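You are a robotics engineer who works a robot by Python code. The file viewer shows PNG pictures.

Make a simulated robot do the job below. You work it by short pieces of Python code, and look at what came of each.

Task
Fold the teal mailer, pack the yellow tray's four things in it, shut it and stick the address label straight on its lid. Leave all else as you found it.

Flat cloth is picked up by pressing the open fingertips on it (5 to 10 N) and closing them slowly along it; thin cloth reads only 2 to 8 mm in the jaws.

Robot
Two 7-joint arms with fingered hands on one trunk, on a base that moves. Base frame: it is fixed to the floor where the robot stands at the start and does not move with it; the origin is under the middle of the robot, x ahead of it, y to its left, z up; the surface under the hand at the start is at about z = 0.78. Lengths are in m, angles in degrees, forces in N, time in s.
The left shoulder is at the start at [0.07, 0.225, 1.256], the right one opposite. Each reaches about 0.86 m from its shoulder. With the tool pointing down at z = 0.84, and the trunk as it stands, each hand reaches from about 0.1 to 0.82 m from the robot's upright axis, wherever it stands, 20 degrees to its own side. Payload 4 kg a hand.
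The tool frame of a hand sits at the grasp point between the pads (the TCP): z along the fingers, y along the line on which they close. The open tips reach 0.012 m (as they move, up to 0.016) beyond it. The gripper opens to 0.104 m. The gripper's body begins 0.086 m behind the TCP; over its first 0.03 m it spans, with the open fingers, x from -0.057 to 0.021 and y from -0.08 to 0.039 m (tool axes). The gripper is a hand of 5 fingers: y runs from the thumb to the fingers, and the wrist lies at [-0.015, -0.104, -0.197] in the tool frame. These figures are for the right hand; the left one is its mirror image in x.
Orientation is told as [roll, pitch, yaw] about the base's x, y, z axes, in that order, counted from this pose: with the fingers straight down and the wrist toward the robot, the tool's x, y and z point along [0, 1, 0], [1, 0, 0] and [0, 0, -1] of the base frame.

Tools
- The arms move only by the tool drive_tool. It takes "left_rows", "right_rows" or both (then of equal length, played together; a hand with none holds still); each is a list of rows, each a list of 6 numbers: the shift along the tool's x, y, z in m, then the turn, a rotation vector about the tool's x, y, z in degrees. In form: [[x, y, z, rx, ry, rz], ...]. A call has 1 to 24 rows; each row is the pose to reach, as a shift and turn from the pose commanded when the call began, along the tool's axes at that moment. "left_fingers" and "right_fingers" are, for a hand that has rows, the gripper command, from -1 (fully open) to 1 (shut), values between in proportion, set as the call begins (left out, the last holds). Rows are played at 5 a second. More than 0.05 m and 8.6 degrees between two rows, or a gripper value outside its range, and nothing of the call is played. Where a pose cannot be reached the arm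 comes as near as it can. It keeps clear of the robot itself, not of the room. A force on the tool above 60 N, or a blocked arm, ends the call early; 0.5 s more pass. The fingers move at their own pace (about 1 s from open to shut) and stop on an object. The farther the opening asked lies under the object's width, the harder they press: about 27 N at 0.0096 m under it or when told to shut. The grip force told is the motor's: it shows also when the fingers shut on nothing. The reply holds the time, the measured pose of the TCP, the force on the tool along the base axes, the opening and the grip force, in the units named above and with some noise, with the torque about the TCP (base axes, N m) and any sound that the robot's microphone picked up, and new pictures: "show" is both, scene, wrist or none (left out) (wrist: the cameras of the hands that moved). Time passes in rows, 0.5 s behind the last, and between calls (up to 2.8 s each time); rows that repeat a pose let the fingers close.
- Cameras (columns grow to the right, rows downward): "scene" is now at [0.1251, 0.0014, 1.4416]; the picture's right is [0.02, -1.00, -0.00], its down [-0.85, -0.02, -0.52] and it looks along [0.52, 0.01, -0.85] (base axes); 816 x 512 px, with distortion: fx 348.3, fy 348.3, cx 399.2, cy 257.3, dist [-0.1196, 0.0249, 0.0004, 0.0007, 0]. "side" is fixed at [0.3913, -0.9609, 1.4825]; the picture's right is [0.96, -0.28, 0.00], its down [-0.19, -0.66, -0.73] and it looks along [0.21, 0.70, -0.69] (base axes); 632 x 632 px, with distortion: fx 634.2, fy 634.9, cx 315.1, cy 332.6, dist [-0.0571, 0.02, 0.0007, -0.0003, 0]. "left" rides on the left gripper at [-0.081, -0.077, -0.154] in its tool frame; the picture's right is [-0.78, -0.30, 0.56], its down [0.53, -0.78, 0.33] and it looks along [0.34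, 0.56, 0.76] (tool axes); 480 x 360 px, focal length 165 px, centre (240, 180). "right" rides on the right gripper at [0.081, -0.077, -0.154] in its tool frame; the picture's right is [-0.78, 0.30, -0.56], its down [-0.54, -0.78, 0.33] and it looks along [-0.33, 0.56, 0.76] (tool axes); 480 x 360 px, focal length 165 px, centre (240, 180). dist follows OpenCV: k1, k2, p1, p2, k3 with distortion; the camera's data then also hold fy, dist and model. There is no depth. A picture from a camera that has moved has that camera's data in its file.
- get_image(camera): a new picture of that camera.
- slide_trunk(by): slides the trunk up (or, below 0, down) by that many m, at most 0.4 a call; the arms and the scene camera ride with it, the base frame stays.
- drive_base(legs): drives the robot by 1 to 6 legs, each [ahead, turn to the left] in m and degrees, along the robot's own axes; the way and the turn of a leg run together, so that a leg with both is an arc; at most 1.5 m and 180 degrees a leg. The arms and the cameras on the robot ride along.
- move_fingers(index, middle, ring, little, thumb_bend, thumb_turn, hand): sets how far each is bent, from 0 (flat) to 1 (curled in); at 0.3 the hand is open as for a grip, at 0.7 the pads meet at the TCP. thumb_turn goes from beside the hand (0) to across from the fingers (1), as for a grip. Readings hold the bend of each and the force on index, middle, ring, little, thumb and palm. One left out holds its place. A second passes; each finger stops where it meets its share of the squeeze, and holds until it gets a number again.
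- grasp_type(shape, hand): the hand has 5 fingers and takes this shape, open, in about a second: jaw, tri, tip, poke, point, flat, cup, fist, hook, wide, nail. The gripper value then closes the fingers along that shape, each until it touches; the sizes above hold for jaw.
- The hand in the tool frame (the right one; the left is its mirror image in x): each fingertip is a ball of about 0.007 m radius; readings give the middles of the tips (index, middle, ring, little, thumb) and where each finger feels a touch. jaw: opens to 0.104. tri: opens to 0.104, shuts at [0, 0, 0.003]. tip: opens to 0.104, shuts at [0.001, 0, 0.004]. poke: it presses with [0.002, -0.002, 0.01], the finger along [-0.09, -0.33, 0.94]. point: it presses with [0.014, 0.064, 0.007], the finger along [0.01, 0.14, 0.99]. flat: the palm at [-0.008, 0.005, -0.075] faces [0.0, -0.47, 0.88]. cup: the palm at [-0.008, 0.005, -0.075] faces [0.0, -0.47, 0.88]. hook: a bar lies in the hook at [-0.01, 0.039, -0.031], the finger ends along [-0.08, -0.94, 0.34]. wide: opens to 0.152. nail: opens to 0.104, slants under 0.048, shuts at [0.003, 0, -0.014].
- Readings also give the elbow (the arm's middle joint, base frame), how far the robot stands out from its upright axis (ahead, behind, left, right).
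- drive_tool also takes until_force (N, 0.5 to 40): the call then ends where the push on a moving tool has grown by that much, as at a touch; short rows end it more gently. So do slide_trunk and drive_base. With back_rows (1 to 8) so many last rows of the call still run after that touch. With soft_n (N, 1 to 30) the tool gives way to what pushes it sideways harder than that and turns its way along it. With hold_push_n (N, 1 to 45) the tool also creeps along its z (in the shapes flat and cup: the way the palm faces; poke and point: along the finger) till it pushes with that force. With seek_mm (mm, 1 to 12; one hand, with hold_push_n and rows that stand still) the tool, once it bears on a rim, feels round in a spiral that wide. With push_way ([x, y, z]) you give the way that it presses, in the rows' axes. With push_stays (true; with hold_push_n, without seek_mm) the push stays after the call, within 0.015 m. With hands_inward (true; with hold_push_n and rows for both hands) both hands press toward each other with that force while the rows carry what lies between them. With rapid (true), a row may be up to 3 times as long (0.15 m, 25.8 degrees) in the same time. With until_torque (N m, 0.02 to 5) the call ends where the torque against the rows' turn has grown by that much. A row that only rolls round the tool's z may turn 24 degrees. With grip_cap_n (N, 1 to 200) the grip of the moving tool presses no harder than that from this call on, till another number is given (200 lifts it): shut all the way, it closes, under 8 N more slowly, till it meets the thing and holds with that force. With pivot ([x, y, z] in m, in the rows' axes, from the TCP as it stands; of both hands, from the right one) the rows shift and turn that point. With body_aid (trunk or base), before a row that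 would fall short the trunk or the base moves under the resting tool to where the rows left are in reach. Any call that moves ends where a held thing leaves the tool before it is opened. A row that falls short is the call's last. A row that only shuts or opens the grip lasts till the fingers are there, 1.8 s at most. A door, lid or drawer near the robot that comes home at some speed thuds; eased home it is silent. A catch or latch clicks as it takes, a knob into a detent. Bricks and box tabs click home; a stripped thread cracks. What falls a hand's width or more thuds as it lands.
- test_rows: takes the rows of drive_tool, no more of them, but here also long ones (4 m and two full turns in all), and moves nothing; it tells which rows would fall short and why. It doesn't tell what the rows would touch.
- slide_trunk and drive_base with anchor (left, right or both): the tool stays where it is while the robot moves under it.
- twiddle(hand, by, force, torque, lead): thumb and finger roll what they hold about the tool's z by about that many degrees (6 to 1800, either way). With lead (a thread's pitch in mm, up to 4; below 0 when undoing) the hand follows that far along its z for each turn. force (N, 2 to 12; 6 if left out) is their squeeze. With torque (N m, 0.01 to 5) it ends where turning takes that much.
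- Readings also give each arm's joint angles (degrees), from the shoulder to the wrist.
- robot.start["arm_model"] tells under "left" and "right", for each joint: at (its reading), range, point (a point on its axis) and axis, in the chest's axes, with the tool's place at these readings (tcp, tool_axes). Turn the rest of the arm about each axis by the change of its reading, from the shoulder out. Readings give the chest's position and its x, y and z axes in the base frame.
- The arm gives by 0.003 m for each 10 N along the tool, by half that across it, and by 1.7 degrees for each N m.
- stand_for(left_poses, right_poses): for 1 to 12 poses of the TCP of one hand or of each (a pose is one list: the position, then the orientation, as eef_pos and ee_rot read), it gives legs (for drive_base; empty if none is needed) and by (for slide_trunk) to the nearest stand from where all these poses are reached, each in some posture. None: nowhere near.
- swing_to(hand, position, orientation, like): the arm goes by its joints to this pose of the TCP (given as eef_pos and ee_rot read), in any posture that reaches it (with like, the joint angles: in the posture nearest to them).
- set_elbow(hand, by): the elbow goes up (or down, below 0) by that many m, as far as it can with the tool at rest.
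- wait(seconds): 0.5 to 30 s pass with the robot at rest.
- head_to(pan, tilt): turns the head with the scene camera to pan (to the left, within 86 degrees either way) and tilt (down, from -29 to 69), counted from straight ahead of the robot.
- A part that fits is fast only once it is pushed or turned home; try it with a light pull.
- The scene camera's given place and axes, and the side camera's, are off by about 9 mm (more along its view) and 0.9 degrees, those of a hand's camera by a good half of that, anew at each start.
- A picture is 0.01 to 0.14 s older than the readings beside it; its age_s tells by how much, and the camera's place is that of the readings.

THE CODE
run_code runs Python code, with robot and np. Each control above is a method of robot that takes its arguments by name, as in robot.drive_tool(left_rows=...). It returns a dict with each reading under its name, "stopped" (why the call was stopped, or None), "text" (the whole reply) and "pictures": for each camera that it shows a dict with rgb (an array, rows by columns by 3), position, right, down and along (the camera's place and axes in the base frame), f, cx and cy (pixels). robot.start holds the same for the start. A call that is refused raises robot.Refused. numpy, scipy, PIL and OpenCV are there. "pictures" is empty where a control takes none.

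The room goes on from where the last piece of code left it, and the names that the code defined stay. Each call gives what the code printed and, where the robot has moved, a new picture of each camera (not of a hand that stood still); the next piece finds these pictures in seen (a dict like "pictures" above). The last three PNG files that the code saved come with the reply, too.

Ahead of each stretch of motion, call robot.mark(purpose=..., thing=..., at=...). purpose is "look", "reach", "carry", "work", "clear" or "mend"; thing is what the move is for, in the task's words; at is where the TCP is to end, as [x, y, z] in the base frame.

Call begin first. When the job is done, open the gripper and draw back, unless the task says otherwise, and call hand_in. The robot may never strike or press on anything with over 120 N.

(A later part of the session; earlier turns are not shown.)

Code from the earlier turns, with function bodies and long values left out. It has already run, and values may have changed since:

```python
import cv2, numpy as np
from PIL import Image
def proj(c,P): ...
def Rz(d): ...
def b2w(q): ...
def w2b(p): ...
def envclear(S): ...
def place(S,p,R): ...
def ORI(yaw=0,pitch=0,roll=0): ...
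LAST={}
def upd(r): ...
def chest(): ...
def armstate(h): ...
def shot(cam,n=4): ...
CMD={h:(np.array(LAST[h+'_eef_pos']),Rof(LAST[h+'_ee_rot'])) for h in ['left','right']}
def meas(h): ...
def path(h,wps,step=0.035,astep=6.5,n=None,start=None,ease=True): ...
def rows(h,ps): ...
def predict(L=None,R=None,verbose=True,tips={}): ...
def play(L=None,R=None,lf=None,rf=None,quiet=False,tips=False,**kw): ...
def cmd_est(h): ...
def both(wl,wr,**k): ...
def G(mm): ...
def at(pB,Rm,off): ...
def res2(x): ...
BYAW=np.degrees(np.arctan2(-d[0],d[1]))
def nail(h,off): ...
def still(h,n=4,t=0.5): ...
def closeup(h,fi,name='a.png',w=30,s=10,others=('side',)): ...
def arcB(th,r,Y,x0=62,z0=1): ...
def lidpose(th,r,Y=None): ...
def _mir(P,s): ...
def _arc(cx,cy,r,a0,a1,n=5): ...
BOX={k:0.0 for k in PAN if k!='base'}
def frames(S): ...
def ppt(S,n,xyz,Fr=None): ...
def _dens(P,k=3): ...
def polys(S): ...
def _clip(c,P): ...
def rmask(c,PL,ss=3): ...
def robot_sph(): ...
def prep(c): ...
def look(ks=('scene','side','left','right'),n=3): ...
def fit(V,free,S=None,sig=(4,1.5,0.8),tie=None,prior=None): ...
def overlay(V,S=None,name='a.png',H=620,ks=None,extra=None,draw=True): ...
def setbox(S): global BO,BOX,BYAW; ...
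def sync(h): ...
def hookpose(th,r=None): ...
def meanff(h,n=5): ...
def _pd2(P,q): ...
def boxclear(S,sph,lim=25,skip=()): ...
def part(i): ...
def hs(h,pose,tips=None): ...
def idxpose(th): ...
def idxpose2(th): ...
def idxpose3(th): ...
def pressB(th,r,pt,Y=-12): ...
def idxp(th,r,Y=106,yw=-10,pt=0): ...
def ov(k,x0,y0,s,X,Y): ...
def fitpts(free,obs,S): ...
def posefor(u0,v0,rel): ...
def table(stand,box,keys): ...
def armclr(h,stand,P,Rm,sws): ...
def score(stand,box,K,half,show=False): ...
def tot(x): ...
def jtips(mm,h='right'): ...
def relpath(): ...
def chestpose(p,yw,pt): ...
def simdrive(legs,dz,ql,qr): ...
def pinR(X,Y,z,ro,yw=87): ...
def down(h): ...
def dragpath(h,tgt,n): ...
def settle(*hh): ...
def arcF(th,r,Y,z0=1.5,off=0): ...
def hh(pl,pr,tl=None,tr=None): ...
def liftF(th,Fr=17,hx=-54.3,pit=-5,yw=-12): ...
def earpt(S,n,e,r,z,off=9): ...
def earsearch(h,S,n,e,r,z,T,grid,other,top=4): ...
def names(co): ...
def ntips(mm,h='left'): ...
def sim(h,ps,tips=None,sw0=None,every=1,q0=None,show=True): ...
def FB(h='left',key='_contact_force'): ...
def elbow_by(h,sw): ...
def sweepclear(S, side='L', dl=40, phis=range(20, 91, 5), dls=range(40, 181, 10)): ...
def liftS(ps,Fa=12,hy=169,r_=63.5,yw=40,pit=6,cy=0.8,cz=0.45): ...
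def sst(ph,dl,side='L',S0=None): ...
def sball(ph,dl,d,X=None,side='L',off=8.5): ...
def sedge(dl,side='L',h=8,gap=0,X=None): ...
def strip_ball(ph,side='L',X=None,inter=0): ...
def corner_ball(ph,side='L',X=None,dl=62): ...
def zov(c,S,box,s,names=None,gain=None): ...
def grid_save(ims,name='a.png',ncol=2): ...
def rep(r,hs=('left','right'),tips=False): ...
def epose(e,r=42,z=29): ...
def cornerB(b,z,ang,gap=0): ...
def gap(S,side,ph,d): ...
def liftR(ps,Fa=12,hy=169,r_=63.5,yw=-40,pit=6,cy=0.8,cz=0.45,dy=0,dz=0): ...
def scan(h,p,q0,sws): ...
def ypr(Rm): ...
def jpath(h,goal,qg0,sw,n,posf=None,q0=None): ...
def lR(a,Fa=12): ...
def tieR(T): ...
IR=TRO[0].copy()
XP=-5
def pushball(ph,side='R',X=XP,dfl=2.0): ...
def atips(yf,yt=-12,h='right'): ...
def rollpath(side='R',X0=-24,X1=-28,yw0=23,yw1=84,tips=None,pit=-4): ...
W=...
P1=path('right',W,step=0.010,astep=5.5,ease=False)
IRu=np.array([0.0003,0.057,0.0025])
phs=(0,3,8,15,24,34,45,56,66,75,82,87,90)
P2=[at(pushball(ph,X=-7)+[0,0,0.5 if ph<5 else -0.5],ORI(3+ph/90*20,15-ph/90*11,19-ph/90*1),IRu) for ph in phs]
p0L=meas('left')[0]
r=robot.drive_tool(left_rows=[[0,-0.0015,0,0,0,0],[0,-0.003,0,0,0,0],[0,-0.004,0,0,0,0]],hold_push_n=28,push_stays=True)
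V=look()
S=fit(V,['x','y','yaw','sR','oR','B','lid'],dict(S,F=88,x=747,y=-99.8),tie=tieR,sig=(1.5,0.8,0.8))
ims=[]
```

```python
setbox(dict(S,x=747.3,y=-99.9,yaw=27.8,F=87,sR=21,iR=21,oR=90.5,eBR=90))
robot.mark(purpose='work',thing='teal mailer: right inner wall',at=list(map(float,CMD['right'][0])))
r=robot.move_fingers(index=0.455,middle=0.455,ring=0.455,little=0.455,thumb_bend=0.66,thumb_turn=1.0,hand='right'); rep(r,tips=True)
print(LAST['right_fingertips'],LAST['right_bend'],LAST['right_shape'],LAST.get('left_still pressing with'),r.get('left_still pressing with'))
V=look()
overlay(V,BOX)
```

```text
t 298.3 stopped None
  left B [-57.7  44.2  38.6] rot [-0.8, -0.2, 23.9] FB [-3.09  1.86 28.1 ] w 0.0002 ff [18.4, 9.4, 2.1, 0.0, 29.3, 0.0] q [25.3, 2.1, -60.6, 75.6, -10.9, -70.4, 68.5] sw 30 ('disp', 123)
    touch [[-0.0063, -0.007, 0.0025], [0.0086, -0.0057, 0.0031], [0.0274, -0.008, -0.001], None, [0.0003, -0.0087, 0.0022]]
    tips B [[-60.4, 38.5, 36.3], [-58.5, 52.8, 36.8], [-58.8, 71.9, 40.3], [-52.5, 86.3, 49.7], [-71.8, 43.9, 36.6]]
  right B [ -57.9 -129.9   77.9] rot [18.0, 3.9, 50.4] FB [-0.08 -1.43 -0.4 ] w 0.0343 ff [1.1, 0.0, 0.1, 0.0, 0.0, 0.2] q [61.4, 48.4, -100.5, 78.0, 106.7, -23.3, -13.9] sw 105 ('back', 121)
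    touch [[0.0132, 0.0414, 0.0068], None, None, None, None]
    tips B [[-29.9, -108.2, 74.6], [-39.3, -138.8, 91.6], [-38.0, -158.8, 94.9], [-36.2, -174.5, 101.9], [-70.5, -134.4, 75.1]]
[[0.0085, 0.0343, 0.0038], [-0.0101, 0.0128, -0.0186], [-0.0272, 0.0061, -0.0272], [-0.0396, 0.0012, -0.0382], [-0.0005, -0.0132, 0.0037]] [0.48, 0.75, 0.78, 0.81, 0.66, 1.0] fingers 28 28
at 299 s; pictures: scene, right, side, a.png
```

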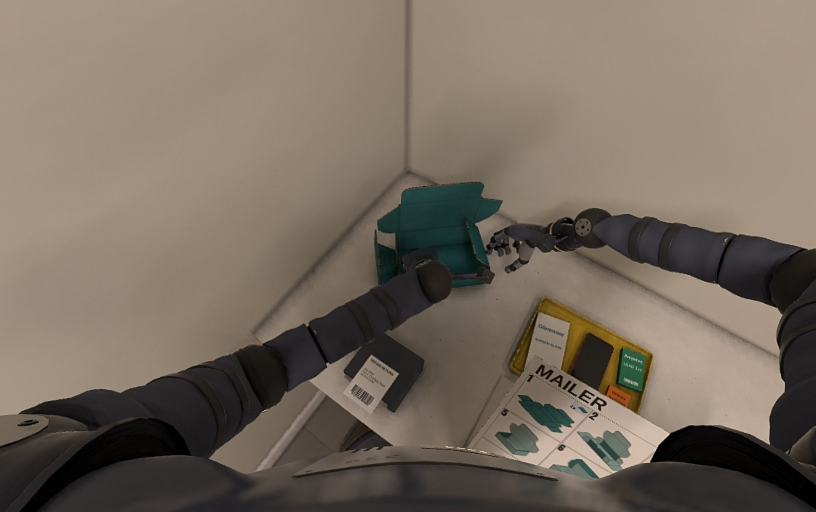

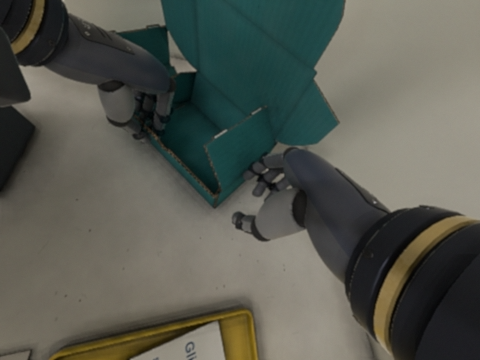

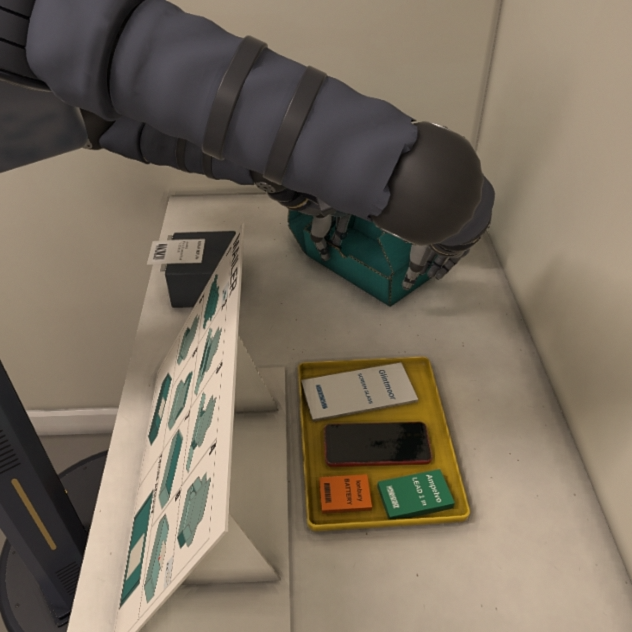

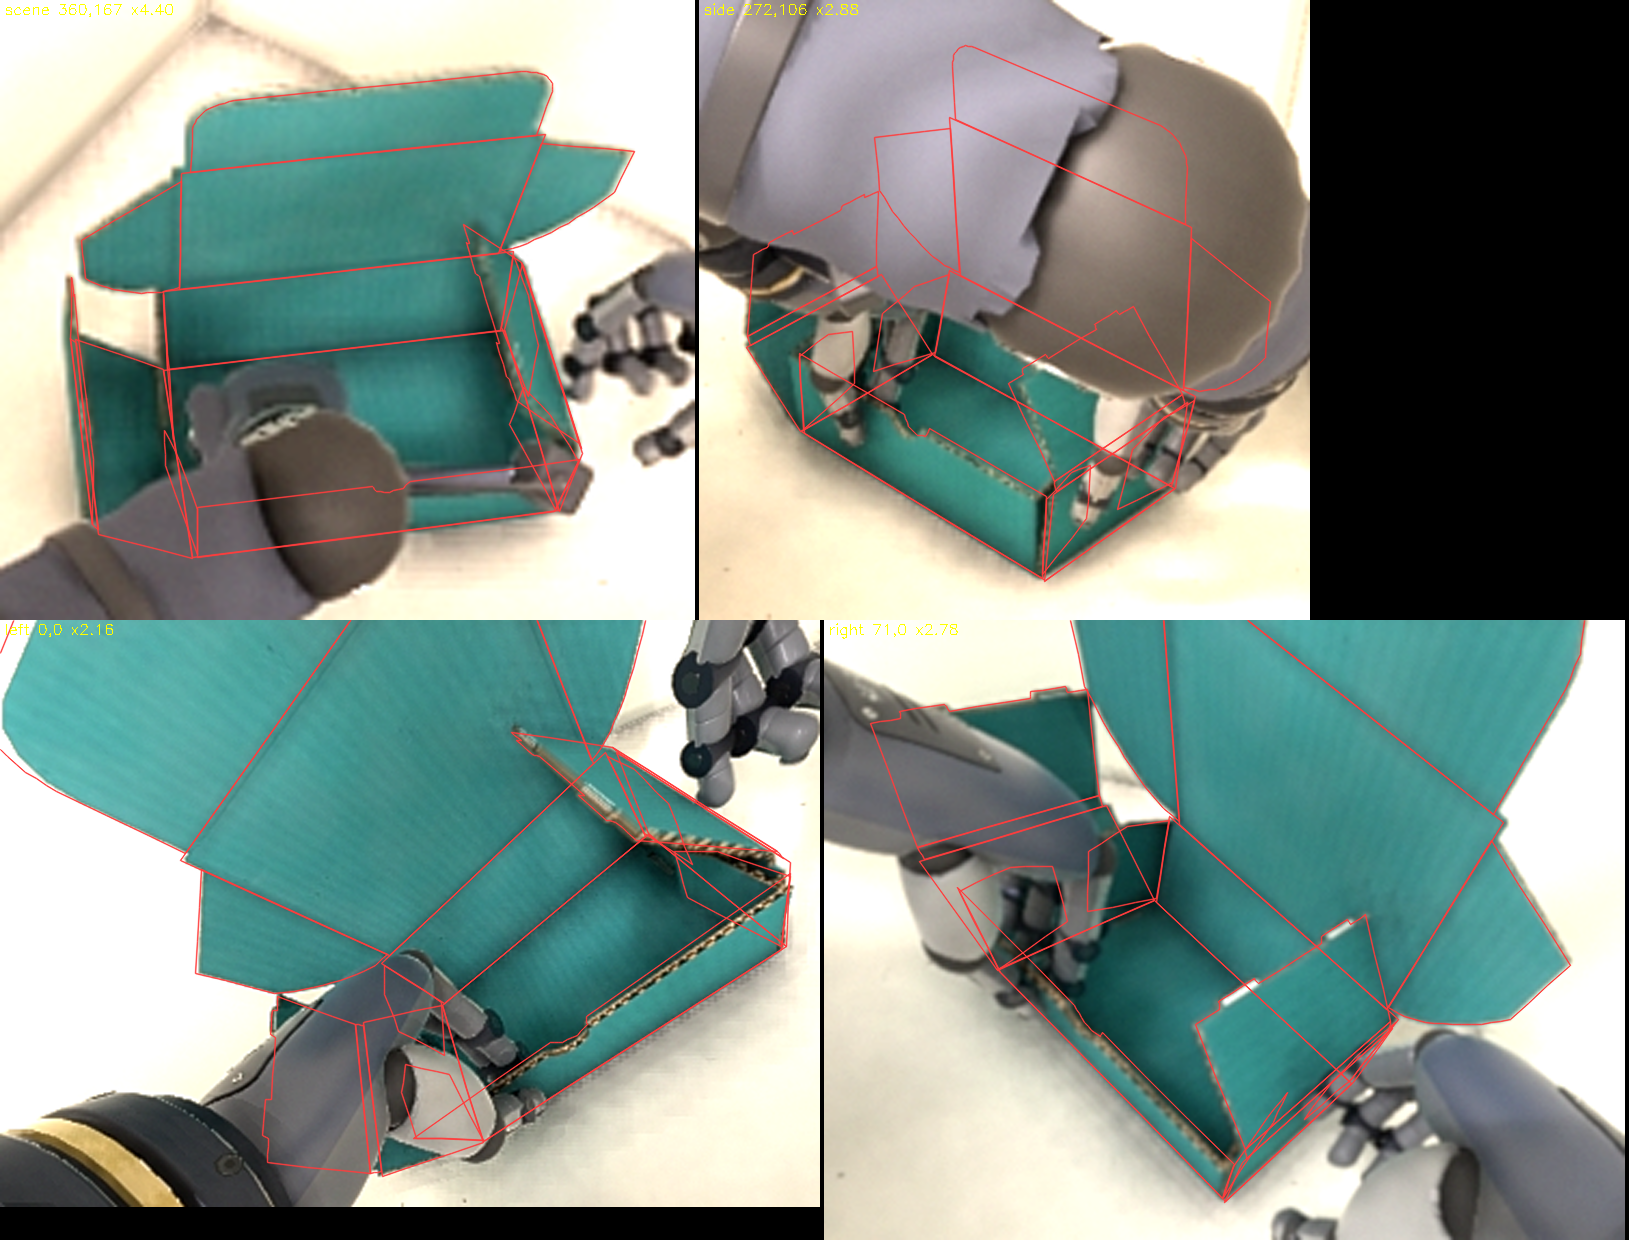

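```python
r=robot.wait(seconds=0.5); rep(r,tips=True); print(LAST['right_fingertips'],LAST['right_bend'],LAST['left_fingertips'])
V=look()
def Fview(S,Fs=(80,84,88),name='b.png',ks=('left','right'),pt=[-115,-90]):
    ims=[]
    for k in ks:
        w=40; c=V[k]; u,v=proj(c,ppt(S,'F',pt))[0].astype(int); s=800/(2*w); u=np.clip(u,w,c['rgb'].shape[1]-w); v=np.clip(v,w,c['rgb'].shape[0]-w)
        im=zov(c,None,(u-w,v-w,u+w,v+w),s)
        for e,col in zip(Fs,((0,128,255),(255,255,0),(255,0,0))):
            P=ppt(dict(S,F=e),'F',[(-124,100),(-124,-100),(-61.5,-100),(-61.5,100)]); P=np.vstack([np.linspace(P[i],P[i+1],12) for i in range(3)]); cv2.polylines(im,[np.round((proj(c,P)-[u-w,v-w]+0.5)*s).astype(np.int32)],False,col,1,cv2.LINE_AA)
        ims.append(im)
    Image.fromarray(np.hstack(ims)).save(name)
Fview(BOX)
```

```text
t 299.7 stopped None
  left B [-58.   44.1  38.5] rot [-0.8, -0.2, 23.9] FB [-3.15  3.47 28.8 ] w 0.0002 ff [18.3, 9.6, 1.8, 0.0, 29.7, 0.0] q [25.3, 2.1, -60.6, 75.6, -10.9, -70.4, 68.5] sw 30 ('disp', 123)
    touch [[-0.0066, -0.0064, 0.0035], [0.0078, -0.0062, 0.0033], [0.0269, -0.0082, -0.0016], None, [-0.0009, -0.0089, 0.0025]]
    tips B [[-60.7, 38.4, 36.2], [-58.8, 52.7, 36.7], [-59.0, 71.8, 40.2], [-52.8, 86.2, 49.6], [-72.1, 43.8, 36.5]]
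  right B [ -58.7 -130.4   78.8] rot [18.0, 4.1, 50.4] FB [ 0.08 -2.64  0.3 ] w 0.037 ff [2.7, 0.1, 0.1, 0.0, 0.0, 0.0] q [61.4, 48.4, -100.4, 77.8, 106.8, -23.4, -14.1] sw 105 ('back', 119)
    touch [[0.0154, 0.0396, 0.0119], None, None, None, None]
    tips B [[-29.1, -105.8, 76.2], [-23.4, -127.2, 72.8], [-22.5, -146.2, 75.0], [-33.4, -166.5, 88.3], [-71.3, -134.9, 76.1]]
[[0.0108, 0.0369, 0.0035], [-0.0112, 0.0341, 0.0001], [-0.0277, 0.0275, -0.0071], [-0.0378, 0.0087, -0.023], [-0.0005, -0.0132, 0.0037]] [0.46, 0.51, 0.57, 0.73, 0.66, 1.0] [[-0.0059, -0.0023, 0.0024], [0.0085, -0.0014, 0.0017], [0.0275, -0.0029, -0.0021], [0.0422, 0.0024, -0.0117], [-0.0013, -0.014, 0.002]]
at 300 s; pictures: scene, right, side, b.png
```

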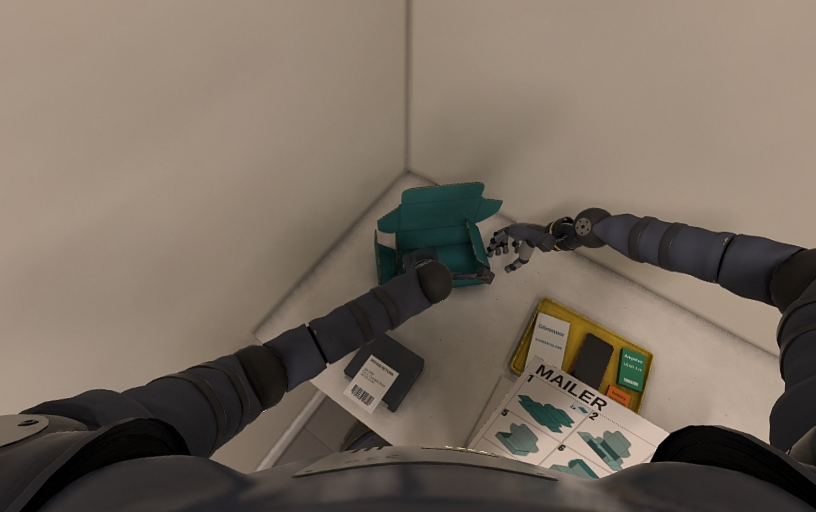

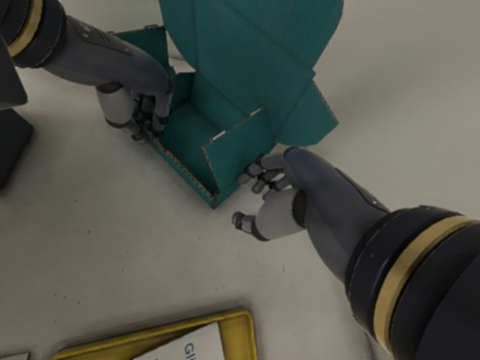

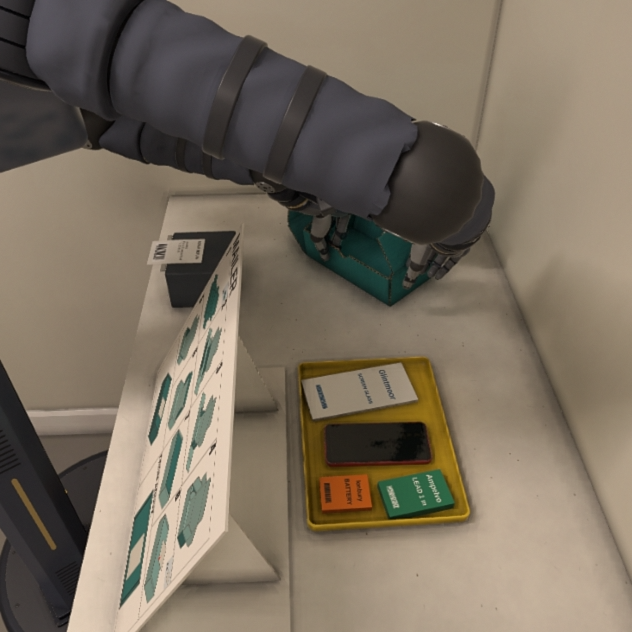

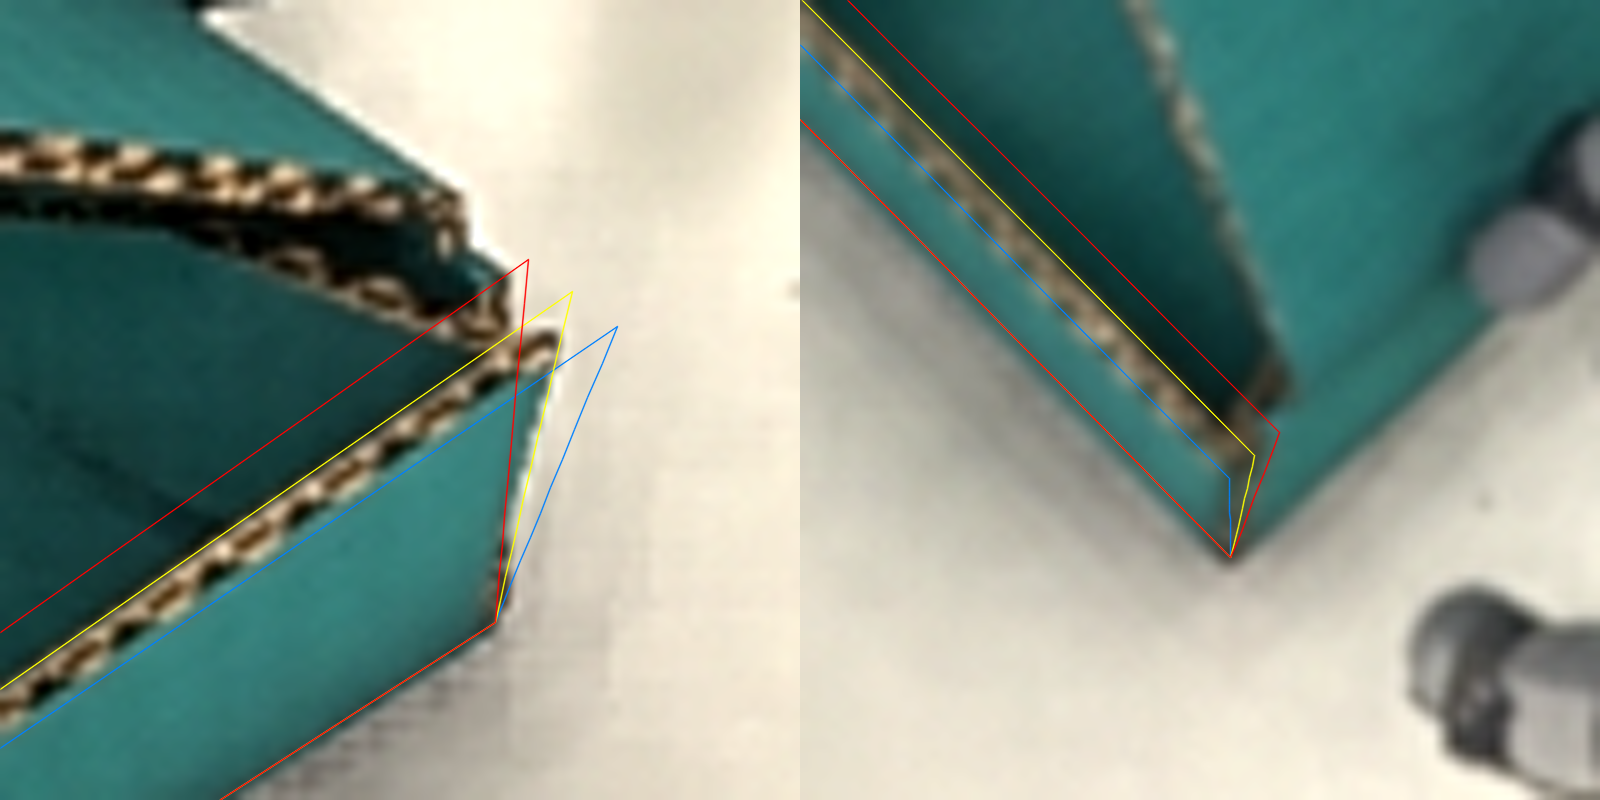

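```python
setbox(dict(BOX,F=82.5,oR=94))
TA=np.array([[10,37.5,3.8],[-11,38,3],[-27.7,36,-1],[-40,25,-16],[-0.5,-13.2,3.7]])/1000; IA=TA[0]
print('touch pt',nail('right',LAST['right_touch'][0]),'cmd idx',np.round(w2b(CMD['right'][0]+CMD['right'][1]@IA),1))
RP=[]
for f,ph,dl,d in ((0.07,93,46,-1),(0.19,93,47,6),(0.32,92,53,13),(0.45,92,62,20),(0.58,91,72,25),(0.70,91,82,29),(0.82,90,91,32),(0.92,90,99,33),(1,90,107,34)):
    RP.append((ph,dl,at(sball(ph,dl,d,-29-2*f,'R',off=9.5),ORI(23+63*f,4-6*f,18*(1-f)),IA)))
QF=ORI(88,0,0)
fin=[(b2w([-20,y,z]),QF) for y,z in ((-100.5,62),(-99.5,52),(-98.5,42),(-98.2,34),(-98.2,27))]
for ph,dl,p in RP: print(dl,np.round(w2b(p[0]+p[1]@IA)),np.round(w2b(p[0]+p[1]@TA[4])),boxclear(sst(ph,dl,'R'),hs('right',p,TA),lim=8),hh(CMD['left'],p,None,TA))
for dl,p in zip((117,130,140,146,151),fin): print(dl,boxclear(sst(90,dl,'R'),hs('right',p,TA),lim=14),hh(CMD['left'],p,None,TA))
_=sim('right',[p for _,_,p in RP]+fin,TA,every=3)
```

```text
touch pt [-29.7 -98.5  69.4] cmd idx [ -29.  -103.9   76.2]
46 [ -29. -103.   78.] [ -70. -136.   78.] {'oR': (5, 'idxtip'), 'sR': (2, 'idxtip'), 'iR': (2, 'idxtip')} (82, 'cam', 'cam')
47 [-29. -98.  82.] [ -65. -135.   82.] {'sR': (3, 'idxtip'), 'iR': (1, 'idxtip')} (86, 'cam', 'cam')
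53 [-30. -92.  86.] [ -60. -134.   86.] {'sR': (7, 'midtip'), 'iR': (2, 'idxtip')} (91, 'cam', 'cam')
62 [-30. -83.  88.] [ -53. -129.   88.] {'sR': (7, 'midtip'), 'iR': (2, 'idxtip')} (88, 'idx', 'idx')
72 [-30. -76.  87.] [ -47. -125.   86.] {'iR': (2, 'idxtip')} (79, 'idx', 'idx')
82 [-30. -69.  83.] [ -40. -120.   82.] {'iR': (1, 'midtip')} (71, 'idx', 'idx')
91 [-31. -66.  79.] [ -34. -117.   78.] {'iR': (1, 'midtip')} (66, 'idx', 'idx')
99 [-31. -63.  74.] [ -28. -115.   72.] {'oR': (5, 'thtip'), 'sR': (5, 'thtip'), 'iR': (1, 'midtip')} (63, 'idx', 'idx')
107 [-31. -62.  69.] [ -24. -113.   67.] {'oR': (2, 'thtip'), 'sR': (2, 'thtip'), 'iR': (1, 'idxtip')} (60, 'idx', 'mid')
117 {'oR': (2, 'thtip'), 'sR': (4, 'thtip'), 'iR': (-2, 'idxtip')} (60, 'idx', 'mid')
130 {'oR': (1, 'thtip'), 'sR': (6, 'thumb'), 'iR': (-1, 'idxtip')} (62, 'idx', 'mid')
140 {'eFR': (13, 'thtip'), 'oR': (0, 'thtip'), 'sR': (8, 'thumb'), 'iR': (0, 'idxtip')} (63, 'idx', 'mid')
146 {'eFR': (12, 'thtip'), 'oR': (0, 'thtip'), 'sR': (11, 'thumb'), 'iR': (0, 'littip')} (64, 'idx', 'idx')
151 {'base': (14, 'idxtip'), 'eFR': (12, 'thtip'), 'oR': (0, 'thtip'), 'sR': (12, 'thumb'), 'iR': (-1, 'littip')} (66, 'idx', 'idx')
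   0 [ -57. -130.   81.] e0.000 q [61, 48, -98, 77, 109, -27, -21] sw103 arm ('back', 114) hand ('back', 104)
   3 [ -45. -119.   91.] e0.000 q [60, 43, -91, 70, 114, -40, -51] sw96 arm ('back', 92) hand ('back', 92)
   6 [ -31. -105.   82.] e0.000 q [58, 35, -86, 59, 118, -53, -80] sw90 arm ('back', 74) hand ('back', 74)
   9 [ -20. -100.   62.] e0.000 q [58, 28, -85, 46, 118, -61, -97] sw88 arm ('back', 61) hand ('back', 62)
   12 [-20. -98.  34.] e0.000 q [56, 23, -84, 37, 119, -61, -102] sw87 arm ('back', 63) hand ('back', 63)
   13 [-20. -98.  27.] e0.000 q [55, 22, -84, 35, 119, -61, -103] sw87 arm ('back', 63) hand ('back', 63)
at 300 s; pictures: none, as the robot has not moved
```

```python
robot.mark(purpose='work',thing='teal mailer: right inner wall',at=list(map(float,RP[-1][2][0])))
r=play(R=[p for _,_,p in RP],tips=True)
print(LAST['right_fingertips'],LAST['right_bend'])
V=look()
S=fit(V,['oR','B','lid'],dict(BOX,oR=90,sR=53,iR=53),sig=(1.5,0.8))
overlay(V,S)
```

```text
t 302.0 stopped None
  right B [-21.5 -99.8  70.2] rot [-0.1, -2.3, 114.1] FB [0.45 0.21 2.3 ] w 0.037 ff [0.3, 1.6, 0.0, 0.0, 0.0, 0.1] q [57.2, 30.0, -83.6, 49.3, 119.0, -60.1, -95.5] sw 88 ('back', 62)
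    touch [None, [-0.0142, 0.0452, 0.0141], None, None, None]
    tips B [[-30.9, -62.7, 67.7], [-7.0, -56.8, 66.1], [8.2, -61.3, 71.3], [22.1, -67.8, 83.7], [-21.1, -112.7, 67.4]]
[[0.0118, 0.0363, 0.0039], [-0.0117, 0.0436, 0.0059], [-0.0272, 0.0403, 0.0006], [-0.0415, 0.0352, -0.012], [-0.0013, -0.013, 0.0023]] [0.46, 0.41, 0.45, 0.51, 0.66, 1.0]
fit {'oR': 91.7, 'B': 77.0, 'lid': 22.1} sd [0.3 0.1 0.1] rms 0.077
at 302 s; pictures: scene, right, side, a.png
```

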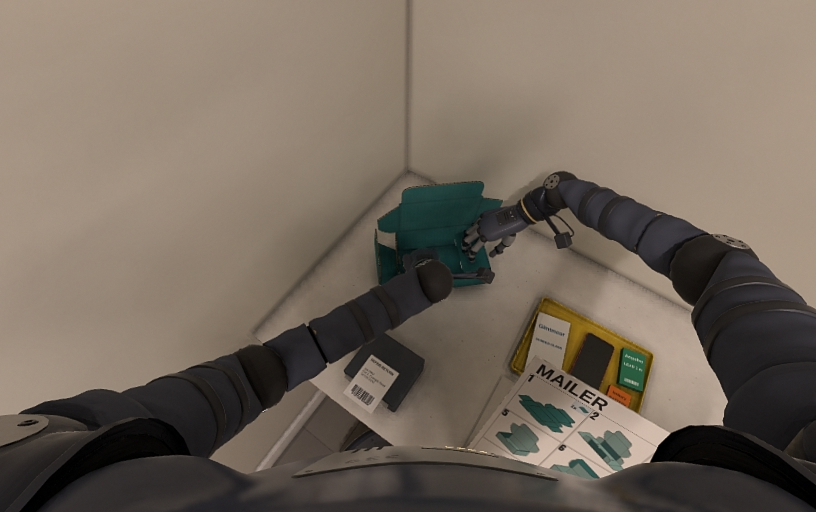

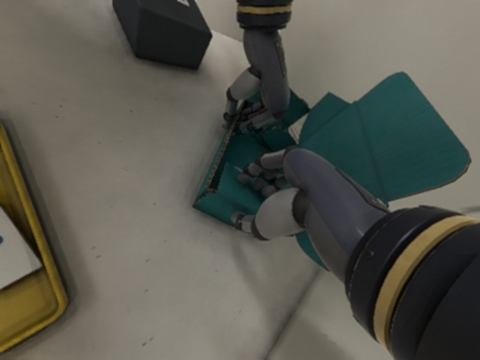

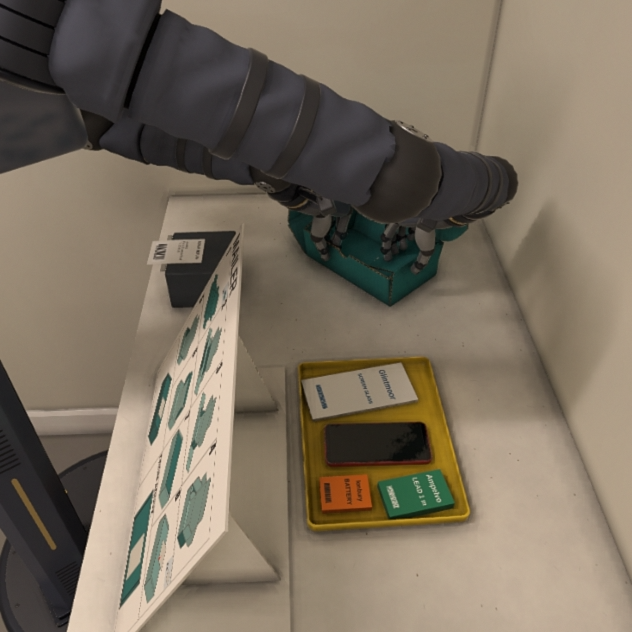

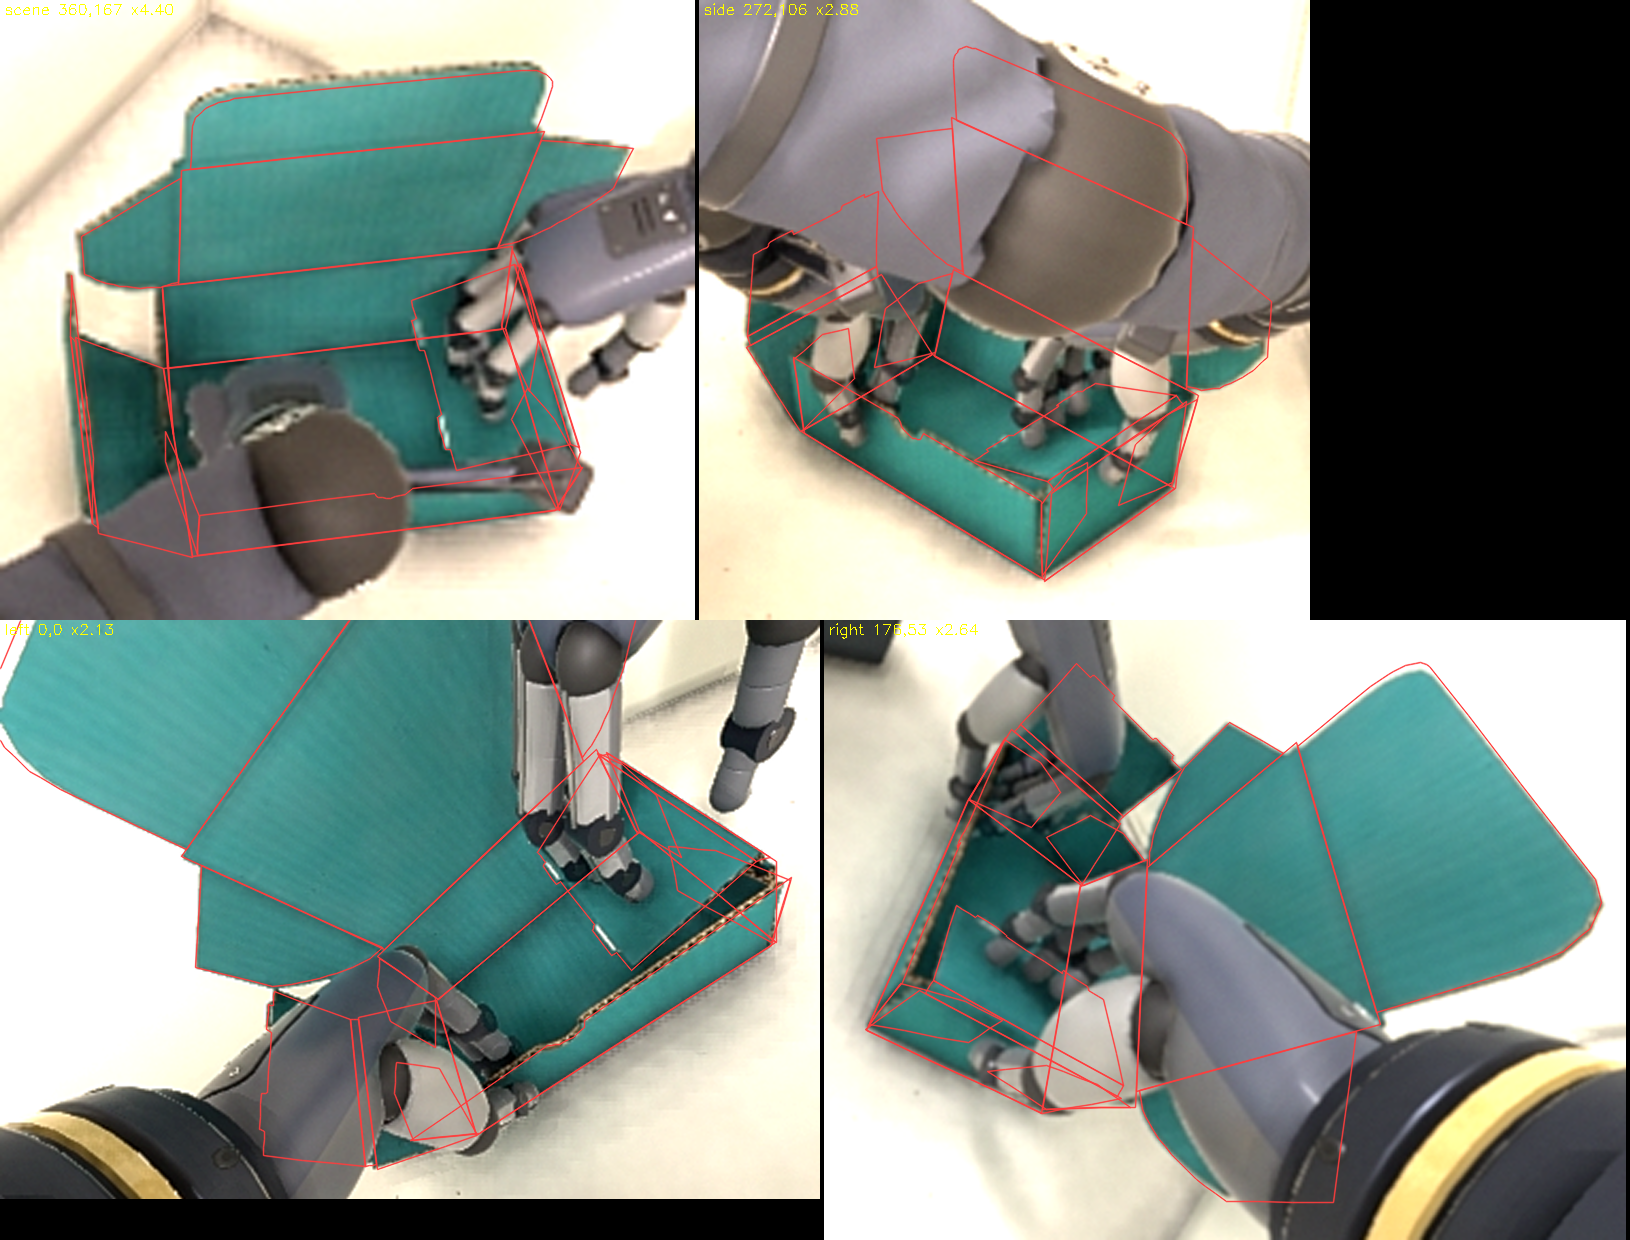

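```python
setbox(dict(BOX,B=78,lid=20.5,oR=91,sR=53,iR=53))
fin=[(b2w([-20,y,z]),QF) for y,z in ((-100.5,64),(-100.5,57),(-100,50),(-99.5,43),(-99,36),(-98.5,30))]
robot.mark(purpose='work',thing='teal mailer: right inner wall',at=list(map(float,fin[-1][0])))
r=play(R=fin,tips=True,until_force=9)
print(LAST['right_fingertips'],LAST['right_bend'])
V=look()
overlay(V,dict(BOX,sR=72,iR=72))
```

```text
t 304.6 stopped stopped in row 6 (right hand): the force on the tool changed by as much as was asked; the commanded pose now lies on the row's line, as far along as the tool got
  right B [-16.7 -95.9  43.8] rot [-0.2, -1.0, 116.2] FB [0.96 2.89 2.4 ] w 0.0381 ff [3.3, 0.9, 0.0, 0.0, 0.9, 0.0] q [55.7, 23.9, -82.3, 38.9, 118.1, -62.3, -101.4] sw 86 ('back', 60)
    touch [[0.0131, 0.0345, 0.0078], [-0.0117, 0.0377, 0.0126], None, None, [-0.0004, -0.0072, 0.0029]]
    tips B [[-28.5, -57.1, 39.5], [-4.7, -53.2, 36.4], [11.6, -56.3, 44.0], [27.2, -55.1, 56.7], [-17.2, -109.8, 40.8]]
[[0.0129, 0.0383, 0.0049], [-0.0108, 0.0428, 0.0082], [-0.0272, 0.0403, 0.0006], [-0.0428, 0.0422, -0.012], [0.0001, -0.014, 0.0028]] [0.45, 0.41, 0.45, 0.45, 0.66, 1.0]
at 305 s; pictures: scene, right, side, a.png
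```

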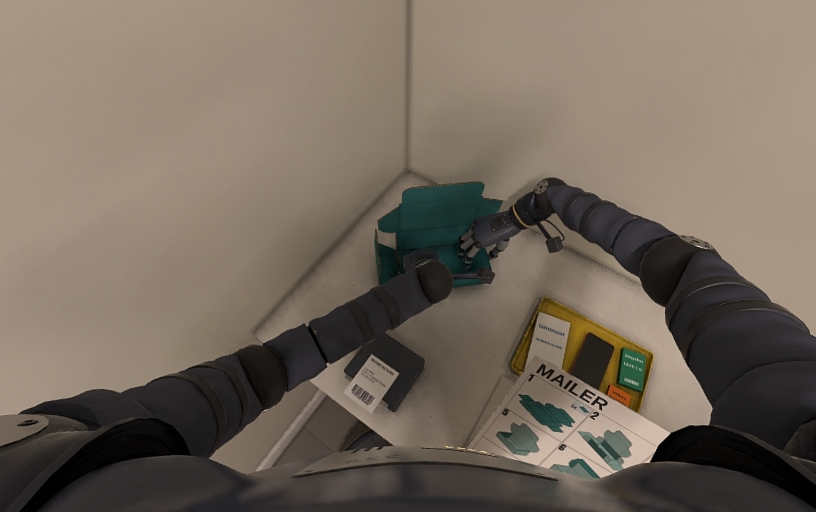

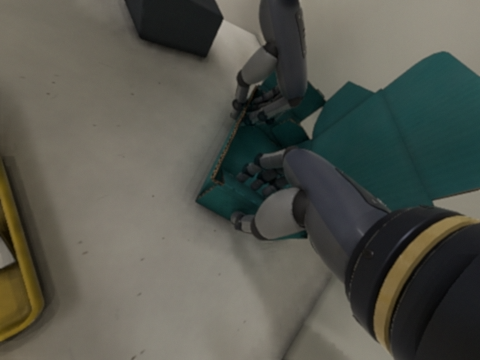

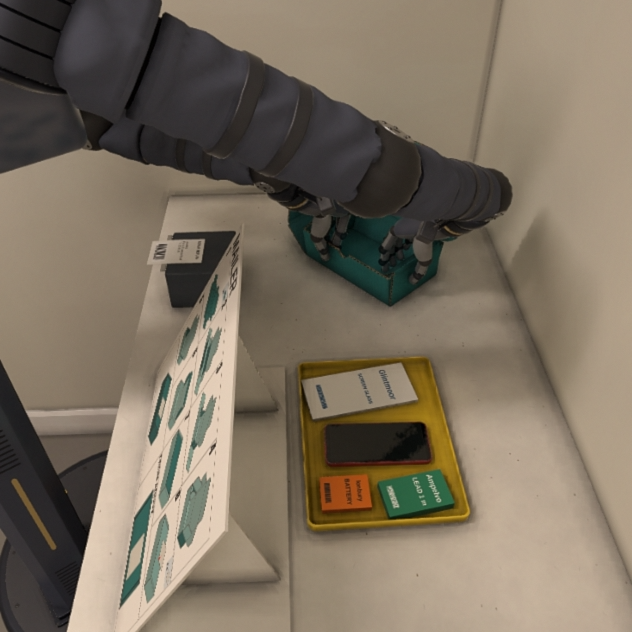

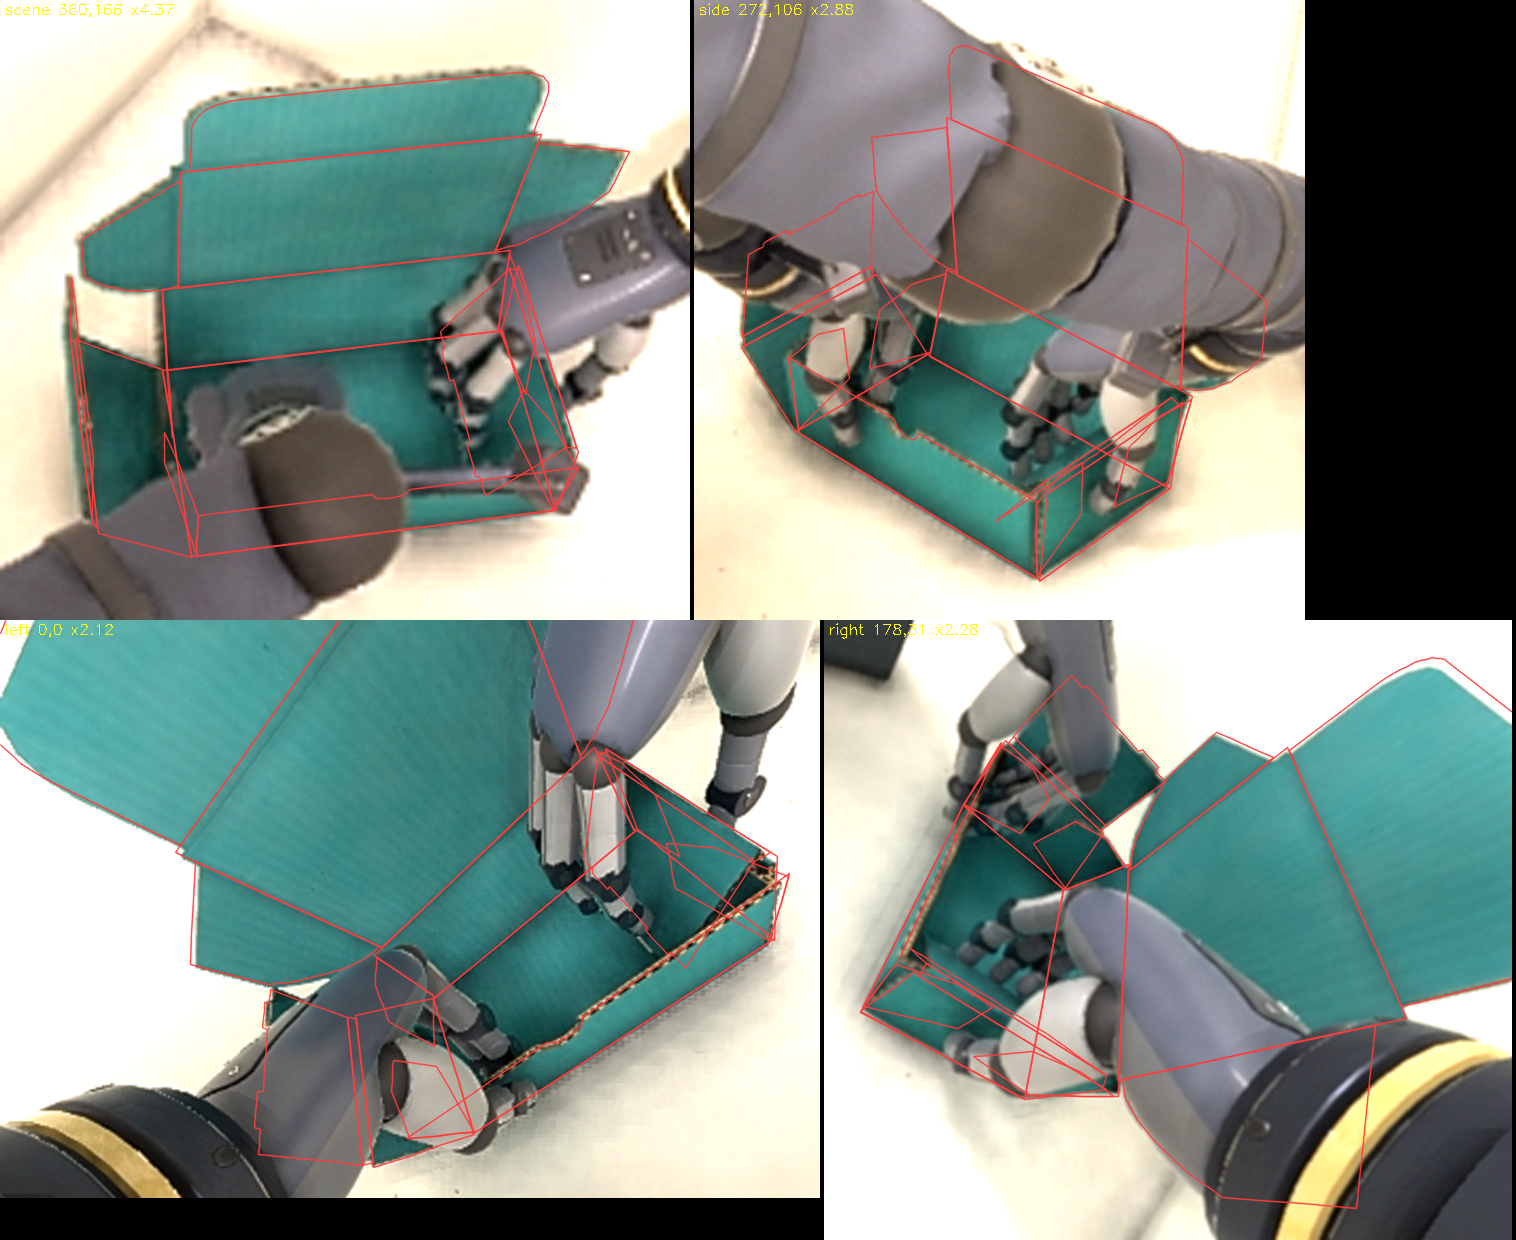

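```python
robot.mark(purpose='work',thing='teal mailer: right inner wall',at=list(map(float,meas('right')[0])))
r=robot.move_fingers(index=0.74,middle=0.74,ring=0.74,little=0.74,thumb_bend=0.69,hand='right'); rep(r,tips=True)
print(LAST['right_fingertips'],LAST['right_bend']); print([l for l in r['text'].split('\n') if not l.startswith(('left_','right_'))])
V=look()
overlay(V,dict(BOX,sR=90,iR=90))
```

```text
t 305.9 stopped None
  left B [-57.9  44.2  38.3] rot [-0.9, -0.3, 23.8] FB [-2.71  1.09 27.9 ] w 0.0002 ff [18.4, 9.9, 2.0, 0.1, 29.1, 0.1] q [25.3, 2.0, -60.6, 75.6, -10.9, -70.4, 68.4] sw 30 ('disp', 123)
    touch [[-0.0054, -0.0063, 0.0037], [0.0085, -0.0064, 0.0027], [0.0273, -0.0074, -0.0015], None, [-0.0012, -0.0089, 0.0022]]
    tips B [[-60.6, 38.4, 36.0], [-58.7, 52.7, 36.5], [-58.9, 71.9, 40.0], [-52.6, 86.3, 49.3], [-71.9, 43.8, 36.2]]
  right B [-18.1 -94.7  45.1] rot [-0.5, -0.9, 117.4] FB [-0.79  2.79  5.7 ] w 0.032 ff [3.8, 0.4, 7.1, 7.1, 16.1, 0.0] q [55.9, 23.9, -82.4, 39.2, 117.8, -62.7, -102.1] sw 86 ('back', 61)
    touch [[0.0085, 0.029, 0.008], [-0.012, 0.032, 0.0109], [-0.0362, 0.0273, 0.0072], [-0.0463, 0.0152, -0.0069], [-0.0001, -0.0079, 0.004]]
    tips B [[-27.4, -61.2, 39.7], [-6.4, -58.1, 38.8], [15.4, -66.5, 46.2], [28.5, -77.0, 55.4], [-18.1, -107.5, 40.8]]
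[[0.0095, 0.0333, 0.0058], [-0.0114, 0.0365, 0.007], [-0.0334, 0.0284, -0.0004], [-0.0466, 0.0181, -0.0096], [-0.0001, -0.0129, 0.0041]] [0.5, 0.46, 0.53, 0.61, 0.69, 1.0]
['time: 305.9', 'trunk travel left (down, up): [-0.835, 0.105]', 'robot x, y, heading: [0.1902, -0.2123, 19.2]', 'stands out: [0.633, 0.27, 0.308, 0.403]', 'chest position: [0.1845, -0.2114, 1.3407]', 'chest axes: [[0.9448, 0.3276, 0.0039], [-0.3276, 0.9448, -0.0009], [-0.004, -0.0004, 1.0]]', 'head pan, tilt: [1.1, 58.6]']
at 306 s; pictures: scene, right, side, a.png
```

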